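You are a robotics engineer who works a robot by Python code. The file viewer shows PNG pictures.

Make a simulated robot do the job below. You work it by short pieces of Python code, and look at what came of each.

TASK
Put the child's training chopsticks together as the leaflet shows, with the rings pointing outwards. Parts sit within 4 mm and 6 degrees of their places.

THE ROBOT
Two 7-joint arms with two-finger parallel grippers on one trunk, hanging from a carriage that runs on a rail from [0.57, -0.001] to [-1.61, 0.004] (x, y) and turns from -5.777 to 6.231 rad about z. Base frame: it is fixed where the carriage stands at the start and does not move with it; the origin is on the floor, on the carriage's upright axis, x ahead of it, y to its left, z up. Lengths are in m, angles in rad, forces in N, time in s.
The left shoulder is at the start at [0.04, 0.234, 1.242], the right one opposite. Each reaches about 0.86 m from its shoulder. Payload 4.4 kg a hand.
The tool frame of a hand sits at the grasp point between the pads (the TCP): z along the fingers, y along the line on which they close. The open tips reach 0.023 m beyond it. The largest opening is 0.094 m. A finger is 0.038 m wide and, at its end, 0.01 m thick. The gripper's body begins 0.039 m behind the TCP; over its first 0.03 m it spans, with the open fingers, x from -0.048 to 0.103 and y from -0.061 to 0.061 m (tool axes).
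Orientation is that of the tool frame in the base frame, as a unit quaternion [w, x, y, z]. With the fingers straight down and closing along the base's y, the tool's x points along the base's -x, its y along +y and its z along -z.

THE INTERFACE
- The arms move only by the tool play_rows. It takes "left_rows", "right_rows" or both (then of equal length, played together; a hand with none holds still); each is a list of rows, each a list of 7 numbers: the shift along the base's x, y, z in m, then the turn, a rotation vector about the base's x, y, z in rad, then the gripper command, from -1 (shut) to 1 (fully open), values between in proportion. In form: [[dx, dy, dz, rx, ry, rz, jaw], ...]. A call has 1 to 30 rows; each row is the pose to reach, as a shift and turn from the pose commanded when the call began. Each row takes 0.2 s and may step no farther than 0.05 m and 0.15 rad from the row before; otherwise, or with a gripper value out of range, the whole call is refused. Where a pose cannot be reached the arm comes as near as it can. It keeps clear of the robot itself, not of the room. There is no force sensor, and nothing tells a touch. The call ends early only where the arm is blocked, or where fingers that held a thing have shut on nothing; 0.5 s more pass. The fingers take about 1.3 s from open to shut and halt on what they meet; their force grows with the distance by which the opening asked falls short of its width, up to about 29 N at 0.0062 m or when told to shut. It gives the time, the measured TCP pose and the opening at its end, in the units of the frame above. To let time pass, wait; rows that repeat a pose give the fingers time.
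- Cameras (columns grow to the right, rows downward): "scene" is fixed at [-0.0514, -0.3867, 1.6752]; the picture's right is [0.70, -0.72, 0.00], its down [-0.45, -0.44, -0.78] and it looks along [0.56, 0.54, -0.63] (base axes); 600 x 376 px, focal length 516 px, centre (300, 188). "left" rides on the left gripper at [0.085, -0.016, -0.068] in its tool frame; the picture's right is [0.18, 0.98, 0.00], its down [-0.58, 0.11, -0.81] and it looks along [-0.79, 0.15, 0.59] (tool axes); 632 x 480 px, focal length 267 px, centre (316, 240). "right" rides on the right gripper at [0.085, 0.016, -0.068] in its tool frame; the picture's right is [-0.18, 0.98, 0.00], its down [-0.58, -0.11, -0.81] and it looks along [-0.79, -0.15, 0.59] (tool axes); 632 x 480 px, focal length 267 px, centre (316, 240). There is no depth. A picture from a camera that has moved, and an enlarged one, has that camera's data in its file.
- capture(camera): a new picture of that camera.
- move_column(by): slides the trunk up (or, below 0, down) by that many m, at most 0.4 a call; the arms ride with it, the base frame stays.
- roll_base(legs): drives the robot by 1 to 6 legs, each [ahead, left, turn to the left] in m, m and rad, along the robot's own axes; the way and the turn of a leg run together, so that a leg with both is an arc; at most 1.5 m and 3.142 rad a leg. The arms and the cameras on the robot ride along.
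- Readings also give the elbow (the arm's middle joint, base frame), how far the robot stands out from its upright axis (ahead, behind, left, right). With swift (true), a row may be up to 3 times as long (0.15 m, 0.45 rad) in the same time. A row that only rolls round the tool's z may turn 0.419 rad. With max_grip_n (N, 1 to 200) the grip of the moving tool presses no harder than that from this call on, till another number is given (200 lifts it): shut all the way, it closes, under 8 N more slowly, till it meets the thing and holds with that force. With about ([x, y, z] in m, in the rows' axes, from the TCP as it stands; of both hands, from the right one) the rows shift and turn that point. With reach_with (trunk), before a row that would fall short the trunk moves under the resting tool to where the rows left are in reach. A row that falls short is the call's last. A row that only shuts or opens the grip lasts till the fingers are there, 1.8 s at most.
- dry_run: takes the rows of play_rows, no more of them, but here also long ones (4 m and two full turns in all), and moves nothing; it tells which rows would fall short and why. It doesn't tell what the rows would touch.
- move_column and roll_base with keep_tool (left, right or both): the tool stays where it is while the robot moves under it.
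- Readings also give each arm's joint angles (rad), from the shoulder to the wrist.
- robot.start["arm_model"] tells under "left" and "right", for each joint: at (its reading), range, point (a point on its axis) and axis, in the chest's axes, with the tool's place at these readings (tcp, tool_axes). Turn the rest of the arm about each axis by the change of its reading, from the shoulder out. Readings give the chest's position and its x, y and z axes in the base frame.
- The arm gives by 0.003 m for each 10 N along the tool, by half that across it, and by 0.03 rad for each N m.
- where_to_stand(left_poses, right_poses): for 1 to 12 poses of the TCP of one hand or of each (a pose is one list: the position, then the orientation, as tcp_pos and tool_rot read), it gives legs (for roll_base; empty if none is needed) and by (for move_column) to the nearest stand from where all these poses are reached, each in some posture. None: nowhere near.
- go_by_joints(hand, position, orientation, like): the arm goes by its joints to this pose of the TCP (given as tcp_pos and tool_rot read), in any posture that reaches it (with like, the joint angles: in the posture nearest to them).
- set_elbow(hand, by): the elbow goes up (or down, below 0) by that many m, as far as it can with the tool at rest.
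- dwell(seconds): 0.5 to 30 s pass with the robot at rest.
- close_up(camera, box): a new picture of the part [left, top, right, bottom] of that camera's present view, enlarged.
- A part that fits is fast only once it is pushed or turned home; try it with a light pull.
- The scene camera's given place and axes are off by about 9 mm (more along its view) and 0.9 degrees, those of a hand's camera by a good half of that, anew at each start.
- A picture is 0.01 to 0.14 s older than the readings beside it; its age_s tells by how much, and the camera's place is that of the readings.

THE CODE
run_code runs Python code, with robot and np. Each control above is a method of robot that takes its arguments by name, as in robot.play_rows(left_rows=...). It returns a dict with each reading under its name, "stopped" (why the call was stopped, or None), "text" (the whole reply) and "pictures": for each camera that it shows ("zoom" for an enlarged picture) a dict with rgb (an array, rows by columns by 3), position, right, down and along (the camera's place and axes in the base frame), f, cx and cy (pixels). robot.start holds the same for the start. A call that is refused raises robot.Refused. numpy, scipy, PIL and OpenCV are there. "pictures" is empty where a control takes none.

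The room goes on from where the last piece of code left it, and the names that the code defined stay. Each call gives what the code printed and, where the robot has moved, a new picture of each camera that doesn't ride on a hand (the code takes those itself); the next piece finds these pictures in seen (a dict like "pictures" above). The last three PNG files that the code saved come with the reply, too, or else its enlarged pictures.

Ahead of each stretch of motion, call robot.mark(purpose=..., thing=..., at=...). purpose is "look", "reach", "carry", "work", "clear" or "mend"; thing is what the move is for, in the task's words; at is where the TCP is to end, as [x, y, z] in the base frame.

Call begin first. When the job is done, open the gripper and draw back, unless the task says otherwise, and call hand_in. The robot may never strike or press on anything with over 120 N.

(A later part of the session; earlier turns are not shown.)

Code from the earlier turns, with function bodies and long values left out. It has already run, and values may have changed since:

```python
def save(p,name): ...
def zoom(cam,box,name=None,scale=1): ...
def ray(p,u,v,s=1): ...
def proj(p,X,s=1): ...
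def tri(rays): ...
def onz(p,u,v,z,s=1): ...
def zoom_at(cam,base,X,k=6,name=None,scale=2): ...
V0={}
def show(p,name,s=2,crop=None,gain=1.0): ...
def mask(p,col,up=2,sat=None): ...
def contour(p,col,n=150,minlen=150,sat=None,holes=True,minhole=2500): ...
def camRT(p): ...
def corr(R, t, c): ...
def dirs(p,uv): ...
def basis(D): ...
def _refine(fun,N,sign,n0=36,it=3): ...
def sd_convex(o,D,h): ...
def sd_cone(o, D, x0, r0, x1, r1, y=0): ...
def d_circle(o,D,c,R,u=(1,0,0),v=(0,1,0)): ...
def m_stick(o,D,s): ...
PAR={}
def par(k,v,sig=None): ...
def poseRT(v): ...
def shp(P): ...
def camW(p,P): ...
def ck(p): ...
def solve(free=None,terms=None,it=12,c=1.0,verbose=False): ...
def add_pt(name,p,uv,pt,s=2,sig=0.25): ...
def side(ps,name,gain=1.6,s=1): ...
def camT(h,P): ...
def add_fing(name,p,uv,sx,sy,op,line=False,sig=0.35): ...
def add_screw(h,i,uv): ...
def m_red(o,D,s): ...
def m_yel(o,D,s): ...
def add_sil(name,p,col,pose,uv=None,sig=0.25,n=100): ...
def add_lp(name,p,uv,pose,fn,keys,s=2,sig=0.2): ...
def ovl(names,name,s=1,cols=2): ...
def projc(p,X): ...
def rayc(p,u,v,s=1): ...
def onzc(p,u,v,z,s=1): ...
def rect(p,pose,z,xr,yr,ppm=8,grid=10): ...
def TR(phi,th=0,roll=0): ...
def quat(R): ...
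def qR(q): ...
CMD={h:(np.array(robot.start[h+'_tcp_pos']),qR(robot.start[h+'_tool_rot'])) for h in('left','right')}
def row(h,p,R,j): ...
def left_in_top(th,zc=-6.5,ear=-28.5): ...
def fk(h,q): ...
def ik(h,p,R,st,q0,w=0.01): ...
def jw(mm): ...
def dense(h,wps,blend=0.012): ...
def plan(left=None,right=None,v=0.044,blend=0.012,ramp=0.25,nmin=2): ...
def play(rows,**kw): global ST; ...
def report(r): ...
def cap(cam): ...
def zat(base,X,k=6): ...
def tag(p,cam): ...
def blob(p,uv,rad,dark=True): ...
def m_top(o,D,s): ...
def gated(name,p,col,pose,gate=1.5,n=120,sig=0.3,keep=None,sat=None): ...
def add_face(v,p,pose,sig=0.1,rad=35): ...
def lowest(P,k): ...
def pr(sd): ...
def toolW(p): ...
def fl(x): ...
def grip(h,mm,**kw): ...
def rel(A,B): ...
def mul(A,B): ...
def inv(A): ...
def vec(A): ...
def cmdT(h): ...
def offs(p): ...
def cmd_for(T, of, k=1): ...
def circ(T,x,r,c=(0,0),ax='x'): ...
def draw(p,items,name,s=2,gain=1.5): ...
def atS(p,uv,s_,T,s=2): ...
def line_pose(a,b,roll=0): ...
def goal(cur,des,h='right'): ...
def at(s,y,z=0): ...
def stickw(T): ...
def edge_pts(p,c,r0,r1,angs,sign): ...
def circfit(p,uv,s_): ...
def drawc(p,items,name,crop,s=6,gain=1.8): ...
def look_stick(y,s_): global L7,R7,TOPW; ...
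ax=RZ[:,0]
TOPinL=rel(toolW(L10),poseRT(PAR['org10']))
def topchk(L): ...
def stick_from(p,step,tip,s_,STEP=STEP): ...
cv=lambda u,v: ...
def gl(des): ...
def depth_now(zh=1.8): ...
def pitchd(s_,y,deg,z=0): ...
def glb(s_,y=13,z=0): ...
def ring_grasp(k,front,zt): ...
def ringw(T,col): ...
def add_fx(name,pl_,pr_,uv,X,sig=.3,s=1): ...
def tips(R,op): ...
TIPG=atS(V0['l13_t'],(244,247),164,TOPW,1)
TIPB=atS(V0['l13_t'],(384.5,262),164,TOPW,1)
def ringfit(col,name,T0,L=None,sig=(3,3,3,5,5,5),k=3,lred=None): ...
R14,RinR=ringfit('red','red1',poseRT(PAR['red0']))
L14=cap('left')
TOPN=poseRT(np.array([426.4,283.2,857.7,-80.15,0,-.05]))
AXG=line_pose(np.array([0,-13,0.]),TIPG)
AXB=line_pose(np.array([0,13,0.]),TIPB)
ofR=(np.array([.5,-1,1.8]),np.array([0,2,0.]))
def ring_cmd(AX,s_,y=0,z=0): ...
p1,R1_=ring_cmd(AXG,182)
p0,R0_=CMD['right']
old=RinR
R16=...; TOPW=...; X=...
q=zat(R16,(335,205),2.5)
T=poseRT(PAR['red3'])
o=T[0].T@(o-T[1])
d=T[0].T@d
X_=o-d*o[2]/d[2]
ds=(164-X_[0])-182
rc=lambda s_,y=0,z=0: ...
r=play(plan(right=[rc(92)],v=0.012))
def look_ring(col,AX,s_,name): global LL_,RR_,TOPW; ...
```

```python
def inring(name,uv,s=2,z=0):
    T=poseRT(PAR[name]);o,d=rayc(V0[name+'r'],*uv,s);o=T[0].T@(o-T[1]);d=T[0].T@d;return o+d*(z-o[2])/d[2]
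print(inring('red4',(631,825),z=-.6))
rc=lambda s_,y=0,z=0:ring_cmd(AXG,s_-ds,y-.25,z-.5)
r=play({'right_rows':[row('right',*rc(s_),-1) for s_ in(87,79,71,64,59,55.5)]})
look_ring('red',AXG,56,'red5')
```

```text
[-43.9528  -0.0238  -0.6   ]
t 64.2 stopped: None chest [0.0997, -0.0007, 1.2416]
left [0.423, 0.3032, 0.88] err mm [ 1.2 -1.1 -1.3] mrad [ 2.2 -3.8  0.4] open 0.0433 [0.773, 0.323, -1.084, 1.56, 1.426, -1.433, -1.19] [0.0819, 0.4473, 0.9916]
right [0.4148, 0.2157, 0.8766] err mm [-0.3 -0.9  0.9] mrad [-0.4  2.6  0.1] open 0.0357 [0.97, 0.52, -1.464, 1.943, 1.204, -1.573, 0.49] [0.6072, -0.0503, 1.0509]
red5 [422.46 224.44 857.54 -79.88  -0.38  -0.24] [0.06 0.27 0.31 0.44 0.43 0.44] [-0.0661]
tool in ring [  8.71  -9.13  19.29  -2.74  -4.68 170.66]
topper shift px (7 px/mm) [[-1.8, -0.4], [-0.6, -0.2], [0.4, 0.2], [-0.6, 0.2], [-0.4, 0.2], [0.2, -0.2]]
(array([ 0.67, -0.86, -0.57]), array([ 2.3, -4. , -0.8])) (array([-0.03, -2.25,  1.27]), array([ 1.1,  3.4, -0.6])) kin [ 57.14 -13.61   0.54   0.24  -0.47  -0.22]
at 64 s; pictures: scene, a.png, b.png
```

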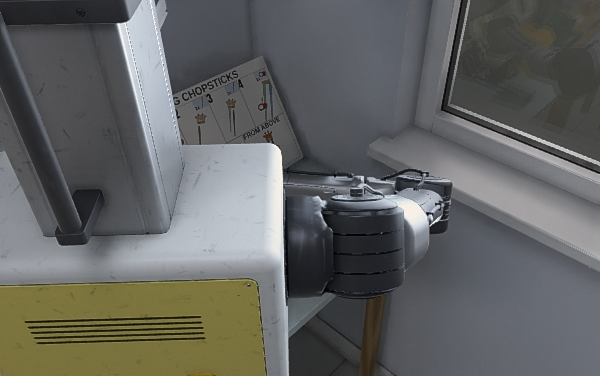

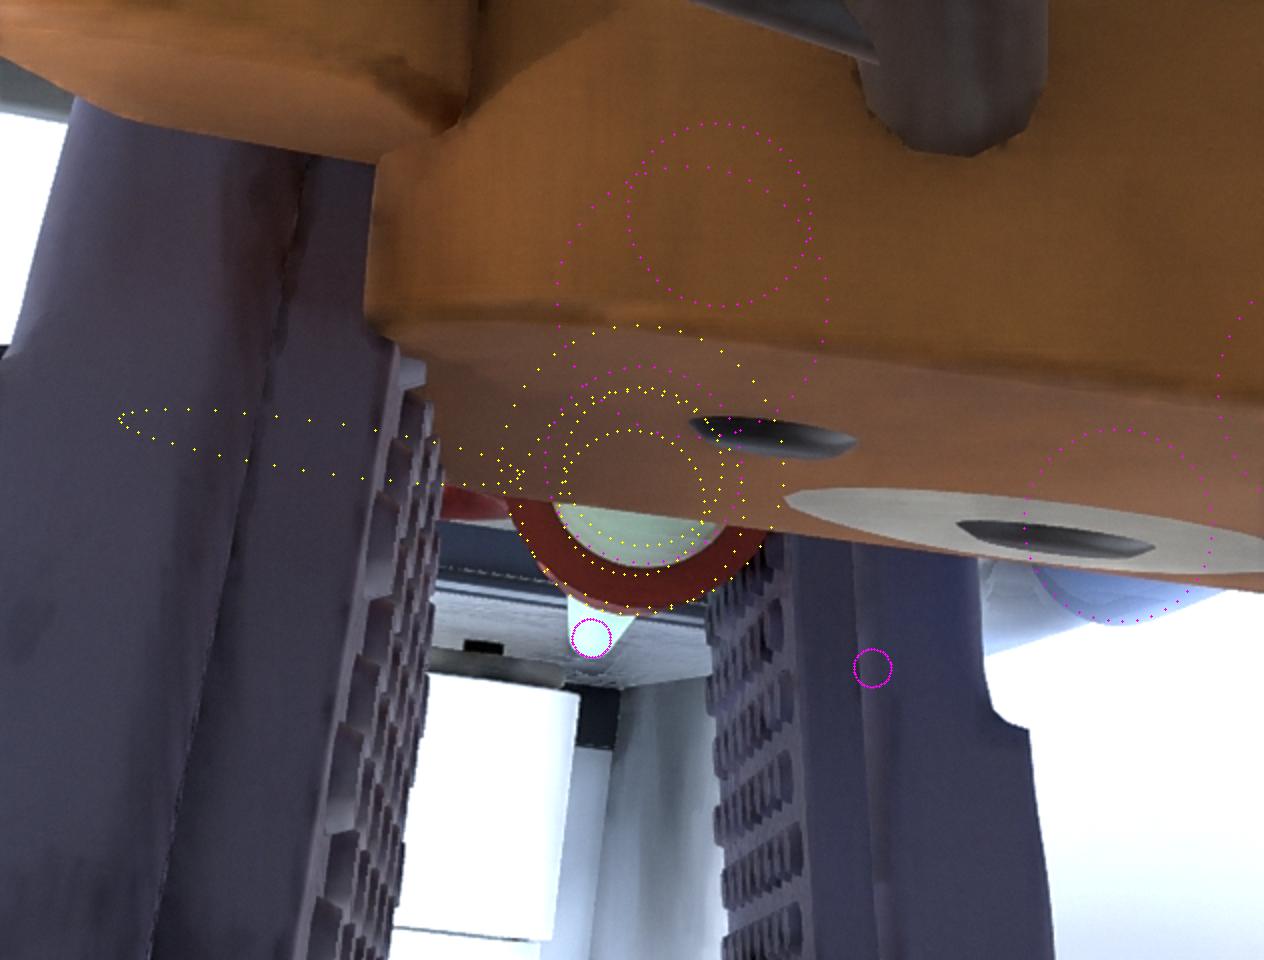

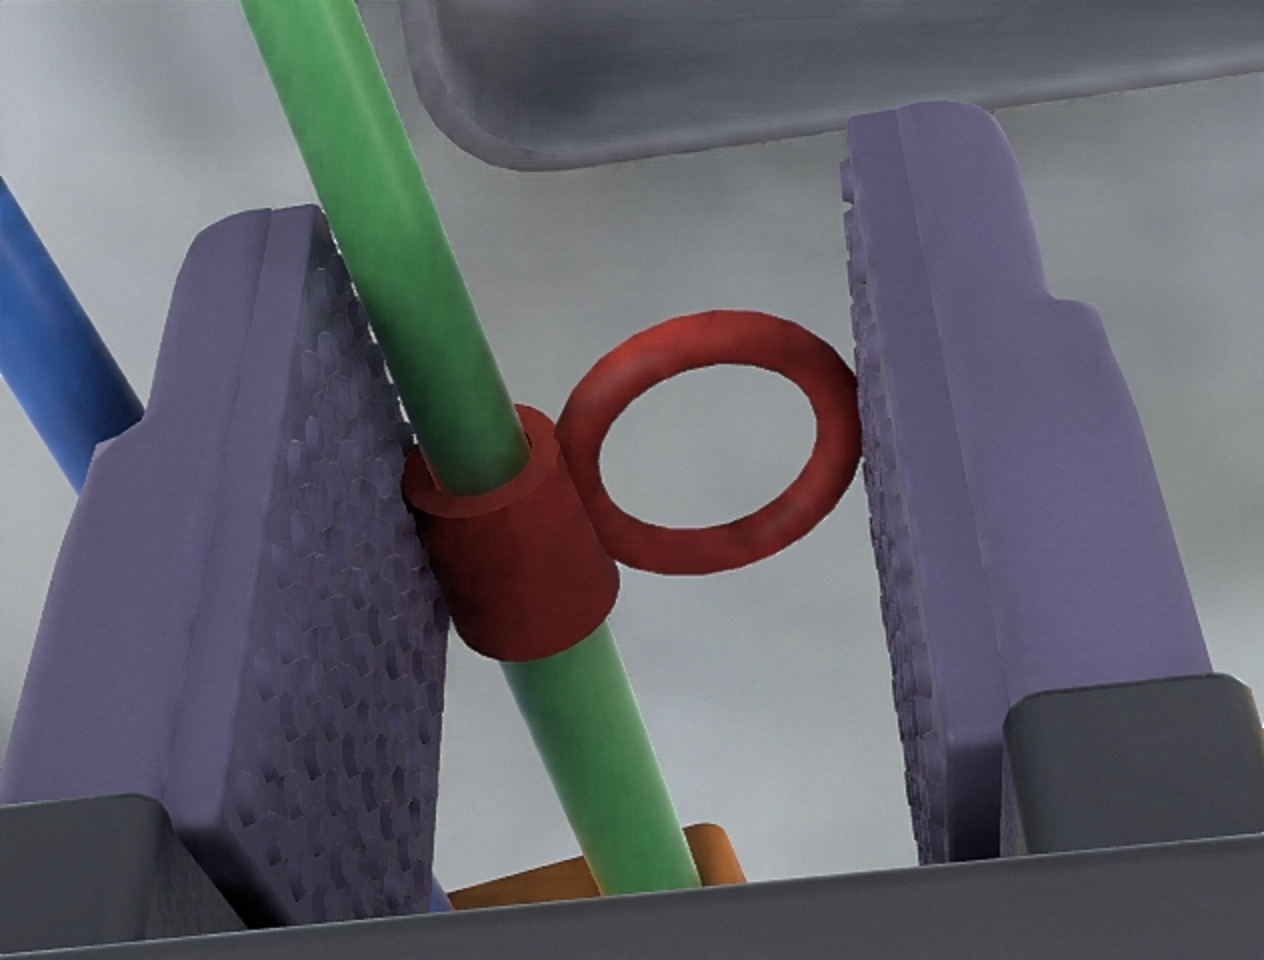

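```python
def ring_s(name,us,v0):
    p=V0[name+'r'];out=[]
    for u in us:
        a=p['rgb'][:,u-1:u+2].astype(float).mean(1);c=(a[:,0]-a[:,2])/(a.sum(1)+10);v=np.argmax(c[v0:]>0.1)+v0;v=v-(c[v]-0.1)/(c[v]-c[v-1])
        out.append(np.r_[v,inring(name,(u,v),1,-7.85)[:2]])
    print(np.array(out).round(2).tolist())
ring_s('red5',(255,275,348),380)
r=play({'right_rows':[row('right',*rc(s_),-1) for s_ in(53,51,49.5)]})
look_ring('red',AXG,55.3,'red6');ring_s('red6',(255,275,348),380)
import os;os.remove('a.png')
```

```text
[[437.45, -56.33, 15.8], [431.96, -56.34, 11.1], [411.68, -56.29, -5.95]]
t 65.0 stopped: None chest [0.0997, -0.0007, 1.2416]
left [0.4225, 0.3059, 0.8811] err mm [ 0.7  1.6 -0.2] mrad [10.1 -2.2 -1.5] open 0.0433 [0.777, 0.326, -1.084, 1.56, 1.422, -1.438, -1.192] [0.0814, 0.4449, 0.9907]
right [0.4161, 0.22, 0.8776] err mm [ 2.  -2.6  2. ] mrad [-6.4  5.1 -0.9] open 0.0357 [0.972, 0.508, -1.464, 1.929, 1.21, -1.576, 0.49] [0.6056, -0.0457, 1.0511]
red6 [422.63 229.73 858.74 -79.88   0.29   0.02] [0.06 0.27 0.31 0.45 0.43 0.46] [-0.0656]
tool in ring [  8.32  -9.04  19.39  -2.71  -5.75 170.43]
topper shift px (7 px/mm) [[-1.6, -0.4], [-0.4, -0.2], [0.4, 0.2], [-1.2, 0.4], [-0.6, -0.2], [0.2, -0.2]]
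(array([ 0.95,  1.62, -0.7 ]), array([10.8, -3.1, -2. ])) (array([ 1.14, -2.69,  2.51]), array([-5.7,  2.5, -0.3])) kin [ 54.54 -13.15   2.51   0.31  -0.29   0.01]
[[440.28, -55.64, 15.71], [434.51, -55.58, 11.02], [414.44, -55.7, -5.89]]
at 65 s; pictures: scene, b.png
```

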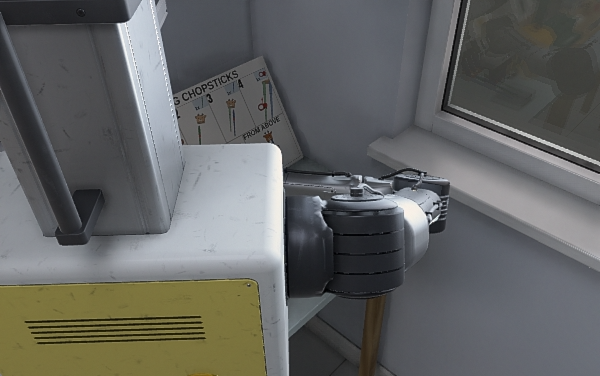

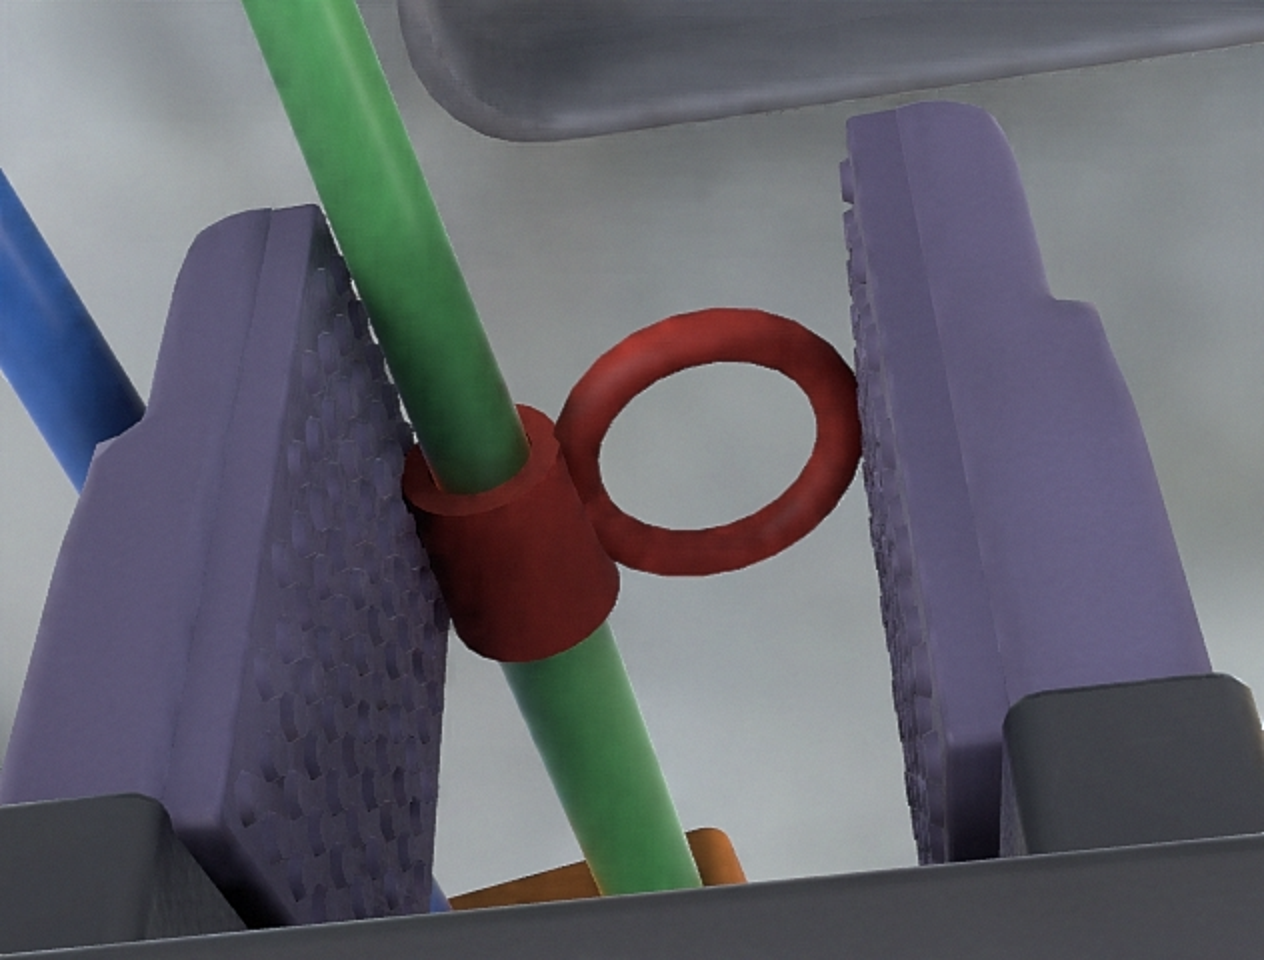

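```python
r=play({'right_rows':[row('right',*rc(s_),-1) for s_ in(54,58.7)]})
look_ring('red',AXG,55.6,'red7');ring_s('red7',(255,275,348),380);os.remove('a.png')
```

```text
t 65.8 stopped: None chest [0.0998, -0.001, 1.2416]
left [0.4244, 0.3006, 0.8815] err mm [ 2.6 -3.7  0.2] mrad [-3.1 -5.2 -2.4] open 0.0433 [0.771, 0.321, -1.084, 1.562, 1.428, -1.431, -1.189] [0.0837, 0.4465, 0.9922]
right [0.4168, 0.2128, 0.8766] err mm [ 1.2 -0.7  0.9] mrad [ 5.2  2.9 -0.3] open 0.0357 [0.969, 0.525, -1.463, 1.95, 1.203, -1.571, 0.49] [0.6074, -0.0525, 1.052]
red7 [423.   222.2  858.57 -79.78  -0.03   0.3 ] [0.06 0.27 0.31 0.45 0.43 0.45] [-0.0631]
tool in ring [  8.64  -8.97  19.31  -2.78  -4.98 170.11]
topper shift px (7 px/mm) [[-1.4, -0.4], [-0.4, -0.2], [0.2, 0.2], [-0.6, 0.2], [-0.6, 0.0], [0.2, -0.4]]
(array([ 0.82, -4.15, -0.4 ]), array([-2.3, -4. , -0.4])) (array([-0.05, -1.39,  2.14]), array([ 2.5,  4. , -0.4])) kin [ 56.06 -13.06   1.03   0.32   0.14   0.37]
[[436.21, -55.1, 15.52], [430.52, -55.11, 10.83], [410.26, -55.32, -6.09]]
at 66 s; pictures: scene, b.png
```

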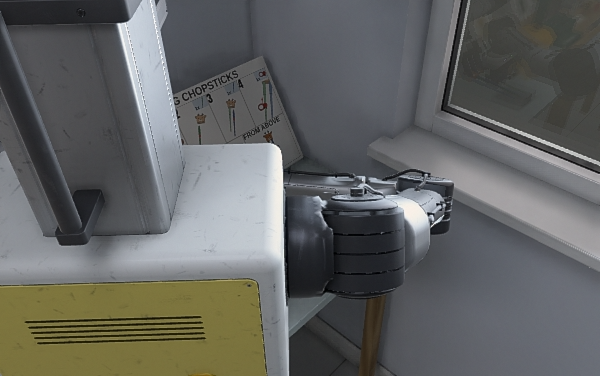

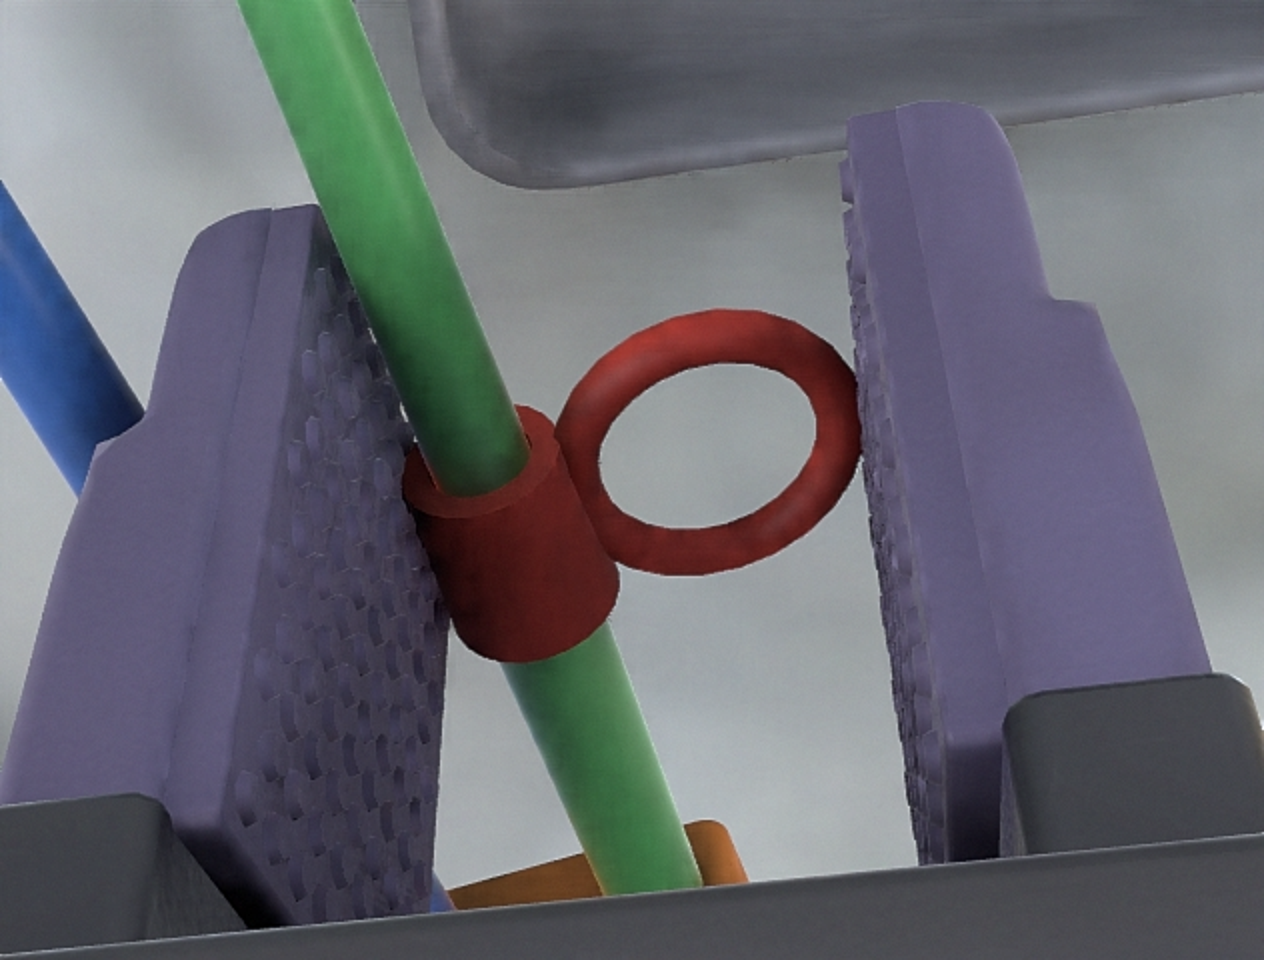

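```python
pN,RN=rc(55.3);pO,_=rc(55.3,-.5);up=-RN[:,2]
robot.mark(purpose='clear',thing='red ring',at=fl(pO+up*.035))
r=play({'right_rows':[row('right',pN,RN,-1),row('right',pN,RN,jw(40))]})
T=ring_grasp('yel0',-3.5,0.3);ofR2=(np.array([.5,-.7,1.8]),np.array([0,3,0]));pg,Rg=cmd_for(T,ofR2)
rows=plan(right=[(pO+up*.038+ax*.003,RN,jw(40)),(pg+[-.012,.008,.08],Rg,jw(50)),(pg+[0,0,.035],Rg),(pg+[0,0,.002],Rg)],v=0.03,blend=0.007)
rows['right_rows'].append(row('right',pg,Rg,jw(50)))
d=robot.dry_run(**rows)['text'];print(d,len(rows['right_rows']))
RinR_red=RinR
if 'every row' in d and r['right_opening']>.0385:
    robot.mark(purpose='reach',thing='yellow double ring',at=fl(pg))
    r=play(rows)
    L17=cap('left');R17=cap('right');topchk(L17);TOPW=mul(toolW(L17),TOPinL);T=poseRT(PAR['yel0'])
    V0['l17_t']=zat(L17,TOPW[1]+TOPW[0]@[160,0,0],6);V0['r17_y']=zat(R17,T[1]+T[0]@[12,11,0],2.6)
    draw(V0['r17_y'],[(ringw(T,'yel'),(255,0,255))],'a.png',1.7)
    draw(V0['l17_t'],[(ringw(mul(mul(TOPW,AXG),at(55.6,0)),'red'),(255,255,0))]+[(stickw(mul(mul(TOPW,A),at(-16,0))),(255,0,255)) for A in(AXG,AXB)],'b.png');side([L17,R17],'c.png',1.4)
    ts=[gated('r17yel',V0['r17_y'],'yel','yel0',gate=4,n=200)];pr(solve(free=[R17['nz'],'br17yel'],terms=ts,it=8,c=.5));tips(R17,50);print(vec(rel(T,toolW(R17))),offs(R17))
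```

```text
t 66.7 stopped: None chest [0.0997, -0.0007, 1.2416]
left [0.4243, 0.3031, 0.8812] err mm [ 2.5 -1.2 -0.1] mrad [ 0.7 -2.6 -0.1] open 0.0433 [0.771, 0.323, -1.084, 1.56, 1.426, -1.433, -1.19] [0.0837, 0.4465, 0.9922]
right [0.4142, 0.2164, 0.8779] err mm [-0.9 -0.4  2.2] mrad [ 3.9  1.4 -0.2] open 0.0396 [0.969, 0.518, -1.463, 1.943, 1.204, -1.573, 0.49] [0.6041, -0.0464, 1.0534]
width 37.08499593106304 loop contact at 2.937024550763505
every row is in reach 15
t 70.0 stopped: None chest [0.0989, -0.0007, 1.2431]
left [0.4243, 0.3031, 0.8812] err mm [ 2.5 -1.2 -0.1] mrad [ 0.7 -2.6 -0.1] open 0.0433 [0.771, 0.323, -1.084, 1.559, 1.426, -1.431, -1.192] [0.0802, 0.4433, 0.991]
right [0.557, 0.1197, 0.8225] err mm [0.3 0.7 1. ] mrad [-0.   3.   0.1] open 0.0507 [0.85, 0.89, -1.429, 1.943, 0.993, -1.344, 0.67] [0.6242, -0.1871, 1.0732]
topper shift px (7 px/mm) [[-1.4, -0.4], [-0.2, -0.2], [0.4, 0.4], [-0.6, 0.4], [-0.4, 0.2], [0.4, -0.4]]
nzr55 [ 0.72  0.32 -0.01 -0.2   0.42  0.54] [0.18 0.19 0.22 1.38 1.36 1.36]
tip corner heights [0.55 0.58 0.56 0.59]
[  13.8075    9.4879   18.8998    3.1299   -3.9273 -173.2415] (array([-0.24, -0.48,  1.96]), array([0.2, 3.6, 0.5]))
at 70 s; pictures: scene, a.png, b.png, c.png
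```

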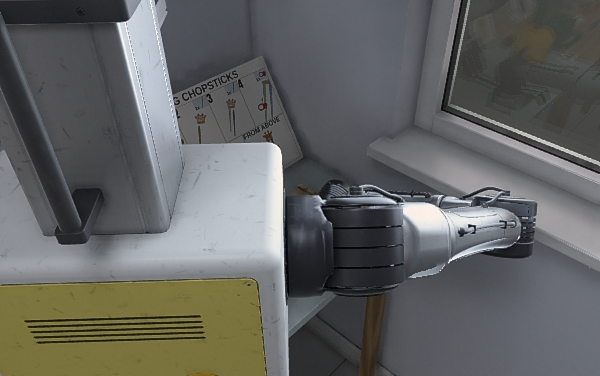

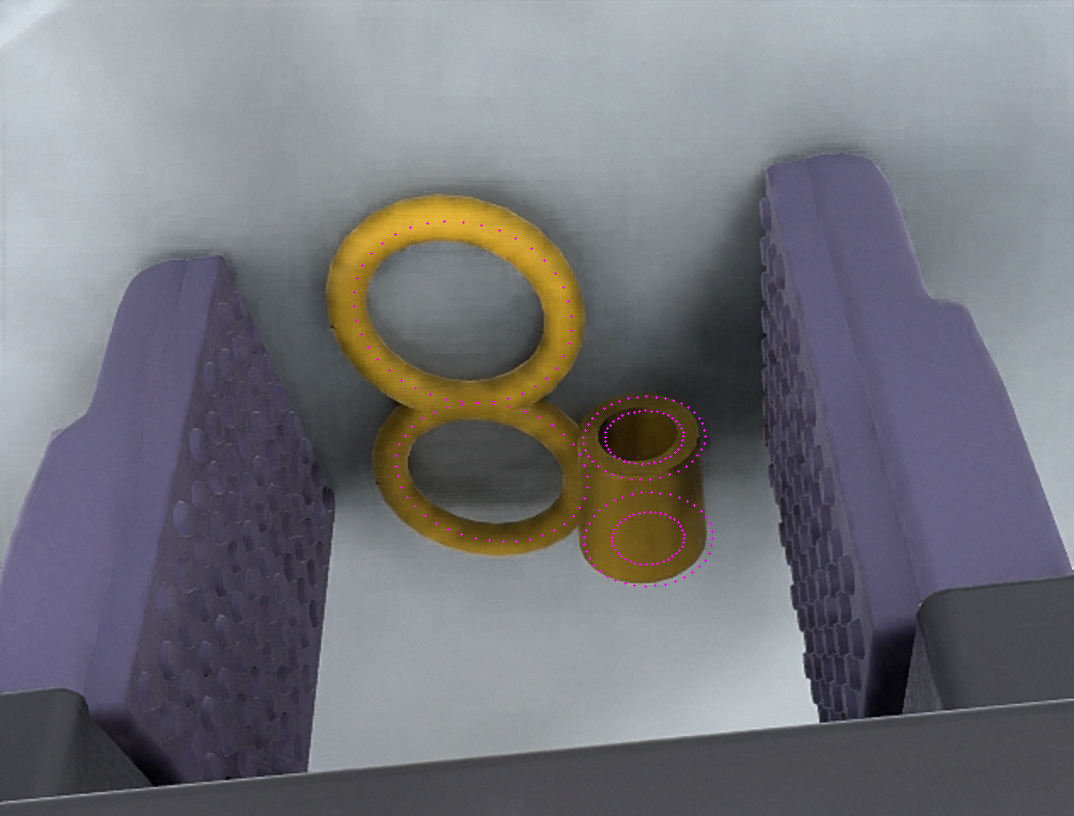

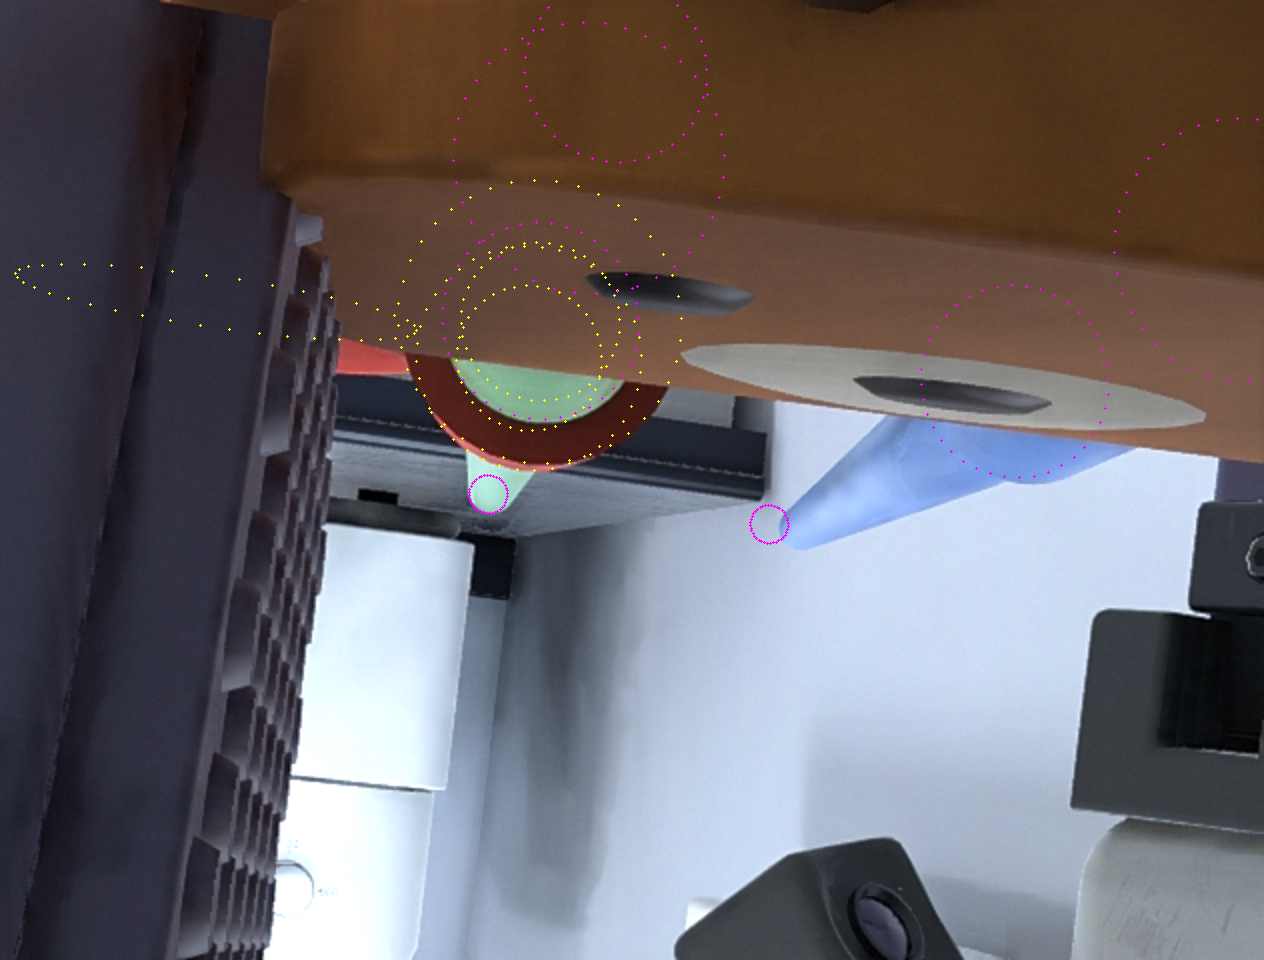

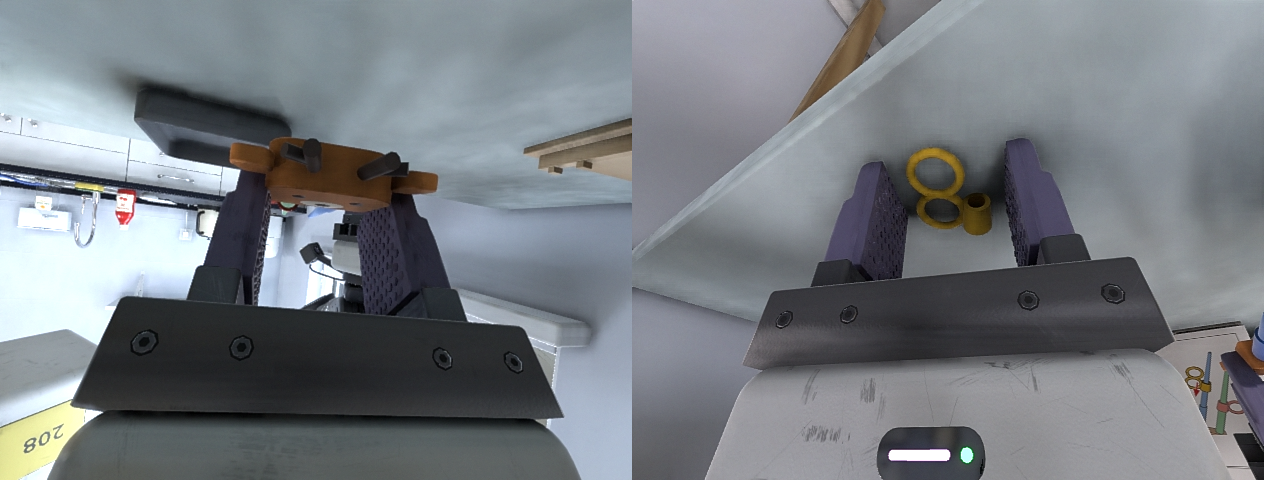

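```python
TIPG=atS(V0['l17_t'],(488,494),164,TOPW);TIPB=atS(V0['l17_t'],(799,529),164,TOPW);print(TIPG,TIPB)
AXB=line_pose(np.array([0,13.1,0.1]),TIPB)
e=CMD['right'][1][:,0]*.0015
r=play({'right_rows':[[e[0],e[1],-.0006,0,0,0,jw(44)],[e[0],e[1],-.0006,0,0,0,-1]]})
R18,RinR=ringfit('yel','yel1',poseRT(PAR['yel0']),k=2.6)
if r['right_opening']>.0345:
    robot.mark(purpose='carry',thing='yellow double ring',at=fl(ring_cmd(AXB,182)[0]))
    p0,R0_=CMD['right'];r=play({'right_rows':[[0,0,.004,0,0,0,-1],[0,0,.014,0,0,0,-1]]})
    R19,X=ringfit('yel','yel2',lambda R:mul(toolW(R),RinR),k=2.6)
    if r['right_opening']>.0345 and np.abs(vec(rel(RinR,X))).max()<1.5:
        RinR=X
        rows=plan(right=[(p0+[-.008,-.012,.04],TR(-110)),ring_cmd(AXB,196,45),ring_cmd(AXB,193,3),ring_cmd(AXB,182,.3)],v=0.03,blend=.006)
        d=robot.dry_run(**rows)['text'];print(d,len(rows['right_rows']))
        if 'every row' in d:
            r=play(rows);look_ring('yel',AXB,182,'yel3')
```

```text
[164.     -12.9247   2.1004] [164.      15.1558   1.7678]
t 71.1 stopped: None chest [0.0993, -0.0006, 1.2431]
left [0.4248, 0.3033, 0.8813] err mm [ 3. -1. -0.] mrad [ 0.7 -2.6 -0.1] open 0.0433 [0.771, 0.323, -1.084, 1.559, 1.426, -1.431, -1.192] [0.0802, 0.4433, 0.991]
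right [0.557, 0.1167, 0.823] err mm [ 0.8 -0.9  2.1] mrad [-0.   3.   0.1] open 0.0359 [0.848, 0.894, -1.429, 1.944, 0.991, -1.344, 0.67] [0.6255, -0.1905, 1.0774]
yel1 [ 552.06  136.99  807.11 -114.47    3.43   -6.64] [0.16 0.23 0.27 0.2  0.33 0.32] [-0.0039]
tool in ring [  14.39   10.25   18.71    3.03   -3.79 -173.51]
t 72.0 stopped: None chest [0.0989, -0.0008, 1.2431]
left [0.4242, 0.303, 0.8812] err mm [ 2.4 -1.3 -0.1] mrad [ 0.7 -2.6 -0.1] open 0.0433 [0.771, 0.323, -1.084, 1.559, 1.426, -1.431, -1.192] [0.0802, 0.4433, 0.991]
right [0.556, 0.1163, 0.8351] err mm [-0.2 -1.3  0.2] mrad [0.5 5.8 0.1] open 0.036 [0.86, 0.906, -1.419, 1.974, 1.007, -1.367, 0.677] [0.627, -0.1934, 1.0792]
yel2 [ 550.85  134.42  819.89 -114.47    3.56   -6.88] [0.15 0.23 0.27 0.2  0.34 0.32] [-0.0513]
tool in ring [  14.35   10.21   18.76    3.06   -4.03 -173.39]
every row is in reach 13
t 74.9 stopped: None chest [0.0989, 0.0001, 1.2419]
left [0.4243, 0.303, 0.8812] err mm [ 2.5 -1.3 -0.1] mrad [ 0.7 -2.6 -0.1] open 0.0433 [0.771, 0.323, -1.084, 1.56, 1.426, -1.433, -1.19] [0.0832, 0.4457, 0.9909]
right [0.4852, 0.0955, 0.8783] err mm [ 0.1 -0.   1.6] mrad [ 2.5  4.5 -2.4] open 0.036 [0.946, 0.871, -1.552, 2.258, 0.894, -1.592, 0.393] [0.6341, -0.1729, 1.0854]
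yel3 [473.35 106.56 859.78 -79.49  -0.42  -0.28] [0.06 0.25 0.28 0.21 0.32 0.3 ] [-0.0924]
tool in ring [  14.37   10.15   18.87    2.95   -4.18 -173.26]
topper shift px (7 px/mm) [[-1.4, -0.4], [0.2, -0.4], [0.4, 0.4], [-0.6, 0.4], [-0.6, 0.0], [0.4, -0.4]]
(array([ 0.44, -0.73, -0.32]), array([ 3.1, -5.2, -0.2])) (array([ 0.88, -1.11,  1.98]), array([-0. ,  3.6, -2.8])) kin [182.18  16.35   2.82   0.6   -0.54  -0.34]
at 75 s; pictures: scene, a.png, b.png
```

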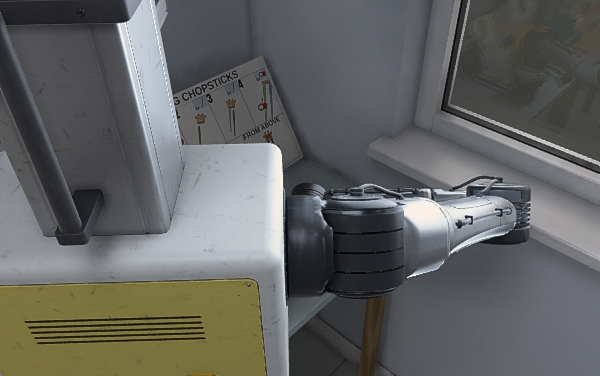

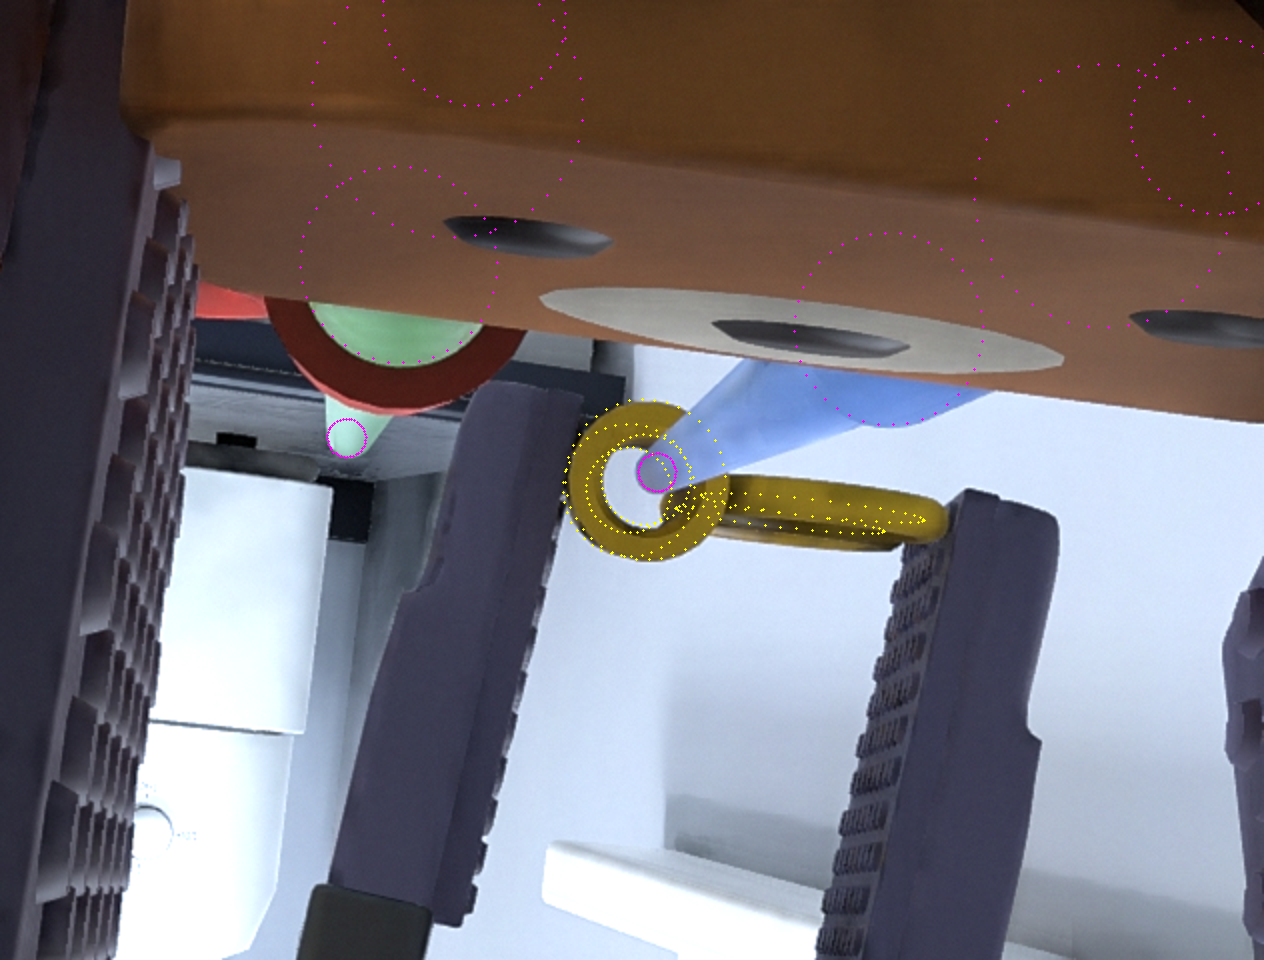

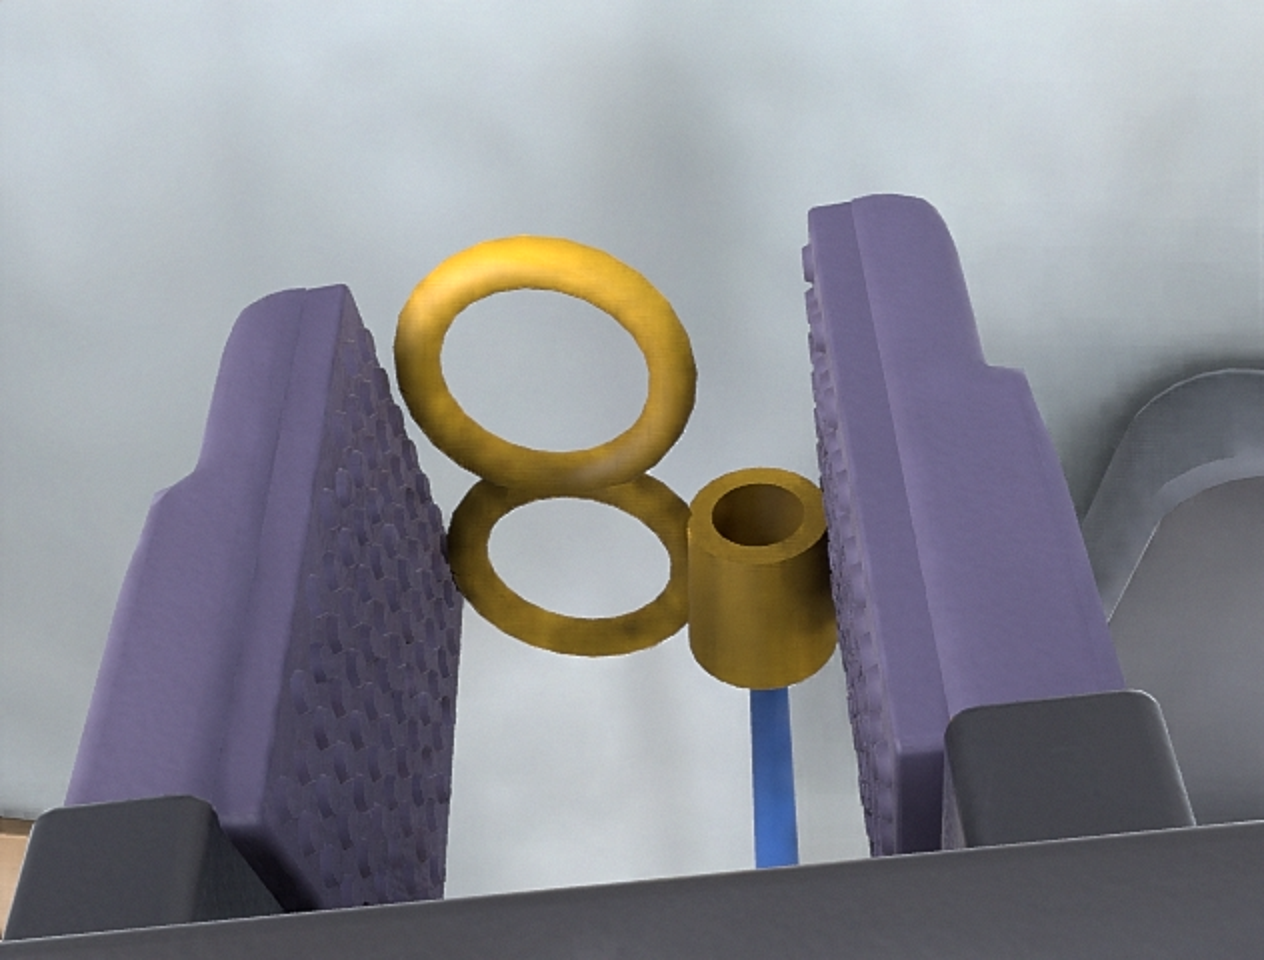

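```python
rc=lambda s_,y=0,z=0:ring_cmd(AXB,s_+.5,y,z-.3)
robot.mark(purpose='work',thing='yellow double ring onto the blue chopstick',at=fl(rc(55.5)[0]))
r=play(plan(right=[rc(82,-.2)],v=0.012))
look_ring('yel',AXB,82,'yel4')
```

```text
t 77.7 stopped: None chest [0.0989, 0.0001, 1.2419]
left [0.4243, 0.303, 0.8812] err mm [ 2.5 -1.3 -0.1] mrad [ 0.7 -2.6 -0.1] open 0.0433 [0.771, 0.323, -1.084, 1.56, 1.426, -1.433, -1.19] [0.0832, 0.4457, 0.9909]
right [0.4679, 0.1927, 0.8769] err mm [ 1.5 -0.6  1.5] mrad [ 2.8  1.7 -2.3] open 0.036 [0.99, 0.606, -1.513, 2.035, 0.948, -1.653, 0.4] [0.6207, -0.0742, 1.0628]
yel4 [453.74 203.08 858.29 -79.5   -0.31  -0.5 ] [0.06 0.25 0.27 0.21 0.3  0.31] [-0.097]
tool in ring [  14.41   10.08   18.88    2.98   -4.18 -173.14]
topper shift px (7 px/mm) [[-1.4, -0.4], [0.4, -1.4], [0.4, 0.4], [-0.6, 0.4], [-0.4, 0.2], [0.2, -0.2]]
(array([ 0.44, -0.73, -0.4 ]), array([ 2.9, -5.3, -0.1])) (array([ 0.03, -2.39,  1.74]), array([ 1.8,  5.6, -2.2])) kin [83.72 13.64  1.18  0.59 -0.42 -0.56]
at 78 s; pictures: scene, a.png, b.png
```

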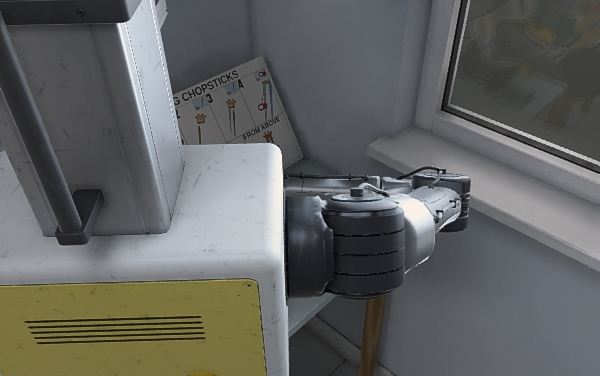

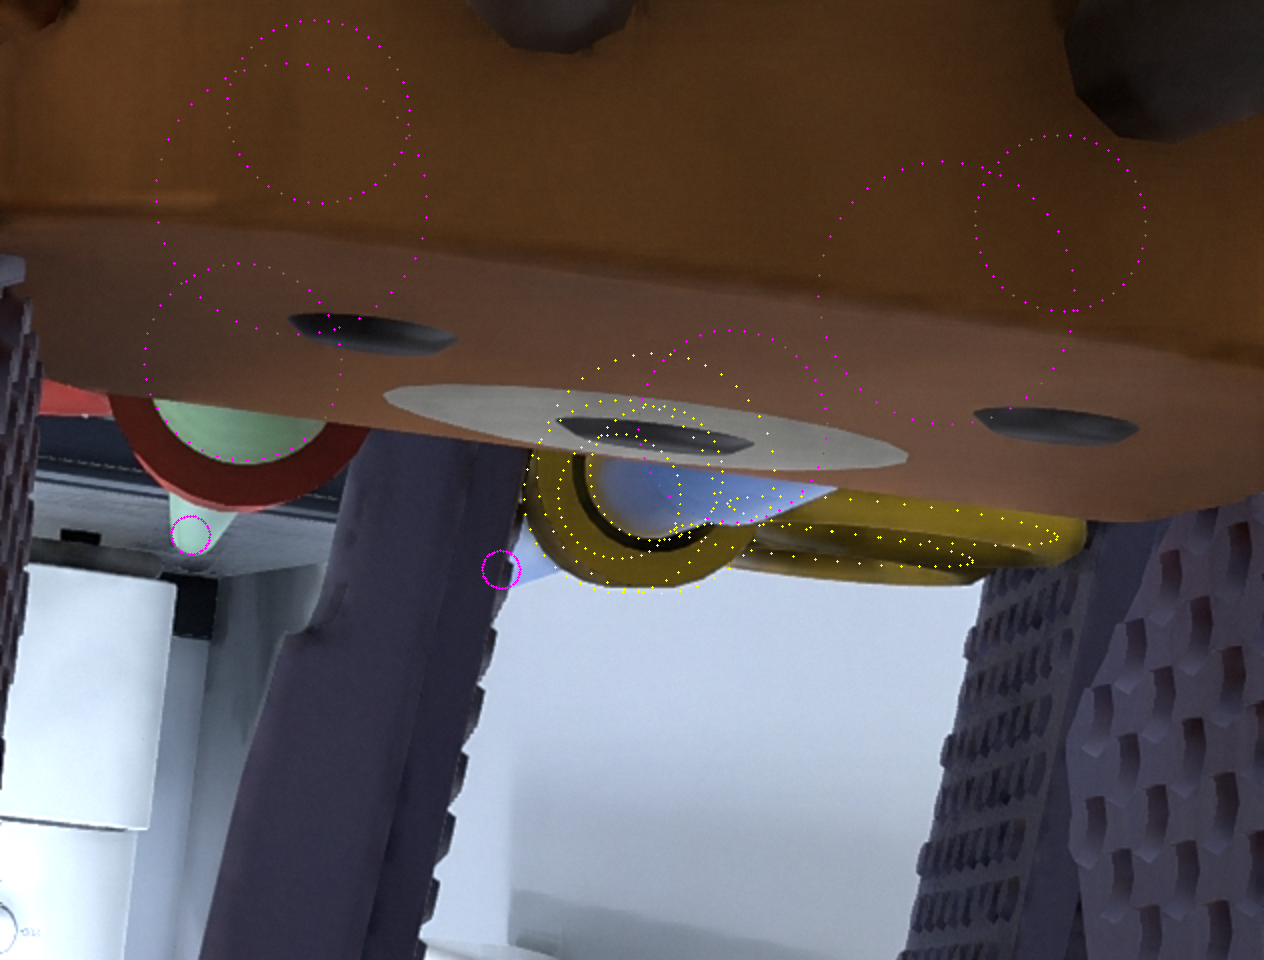

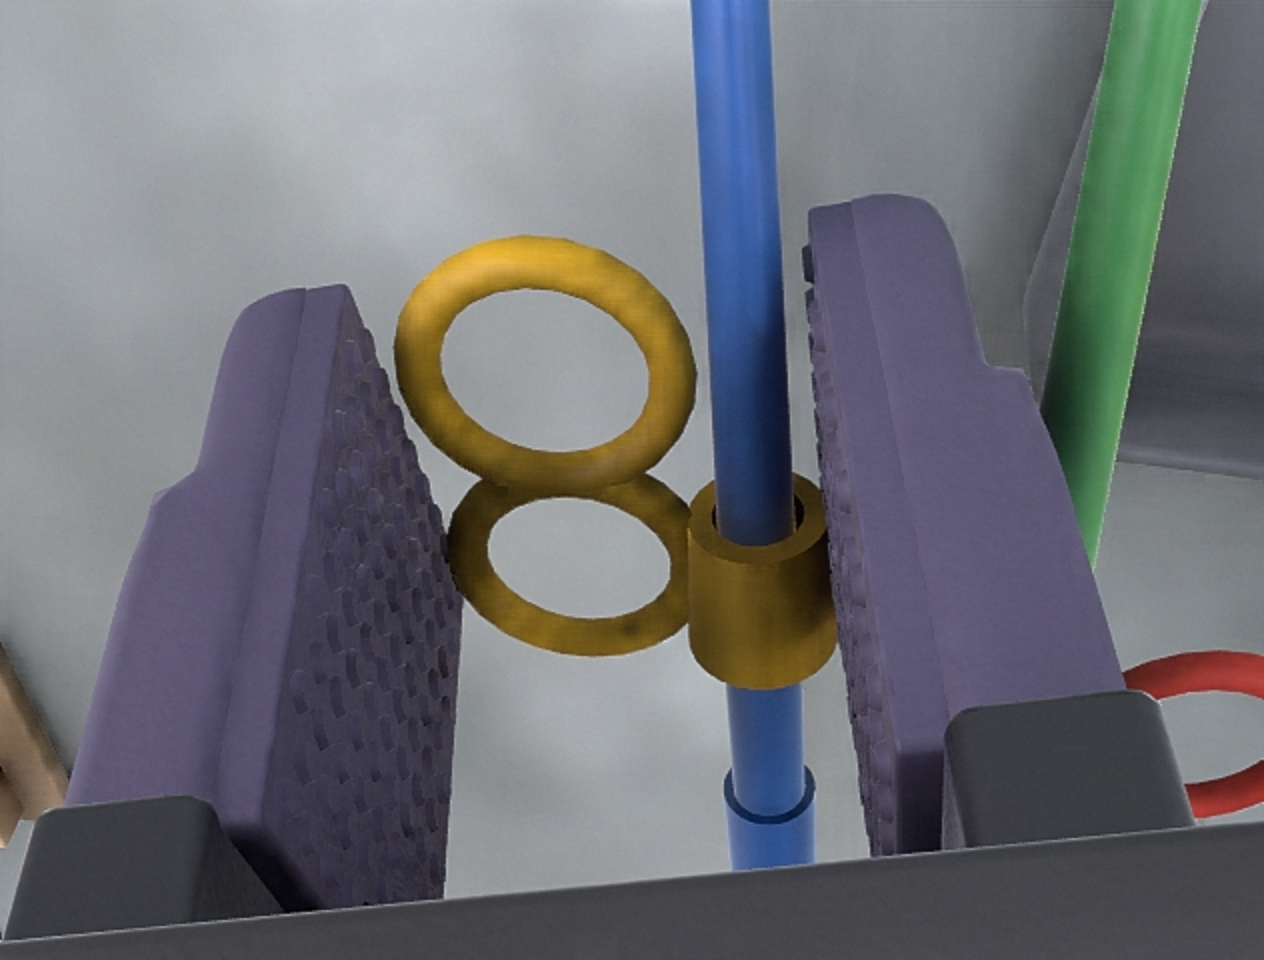

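```python
X_=inring('yel4',(769,790));print(X_);ds=(47.3-X_[0])-82
rc=lambda s_,y=0,z=0:ring_cmd(AXB,s_+.5-ds,y-.1,z-.2)
r=play({'right_rows':[row('right',*rc(s_),-1) for s_ in(78,72,66,61,57.5,55)]})
look_ring('yel',AXB,55.6,'yel5')
```

```text
[-34.5937   0.1116   0.    ]
t 79.2 stopped: None chest [0.0989, 0.0002, 1.242]
left [0.4234, 0.3022, 0.8806] err mm [ 1.6 -2.1 -0.7] mrad [ 3.8 -1.9  1.2] open 0.0433 [0.773, 0.325, -1.084, 1.56, 1.424, -1.433, -1.189] [0.0817, 0.4479, 0.9925]
right [0.4632, 0.2187, 0.8767] err mm [ 1.6 -1.   1.5] mrad [-0.5  4.1 -1. ] open 0.036 [1.016, 0.539, -1.522, 1.962, 0.967, -1.648, 0.396] [0.6124, -0.05, 1.0664]
yel5 [448.91 229.18 858.37 -79.29  -0.18  -0.47] [0.06 0.24 0.27 0.21 0.31 0.32] [-0.0941]
tool in ring [  14.34   10.07   18.97    2.92   -4.5  -173.13]
topper shift px (7 px/mm) [[-1.6, -0.4], [-1.4, -0.8], [0.4, 0.2], [-0.6, 0.2], [-0.4, 0.2], [0.2, -0.2]]
(array([ 1.04, -0.47, -0.31]), array([ 3.9, -2.1,  1.7])) (array([ 0.05, -2.66,  2.05]), array([-1.3,  4.1,  0.5])) kin [57.4  12.67  1.28  0.69 -0.39 -0.36]
at 79 s; pictures: scene, a.png, b.png
```

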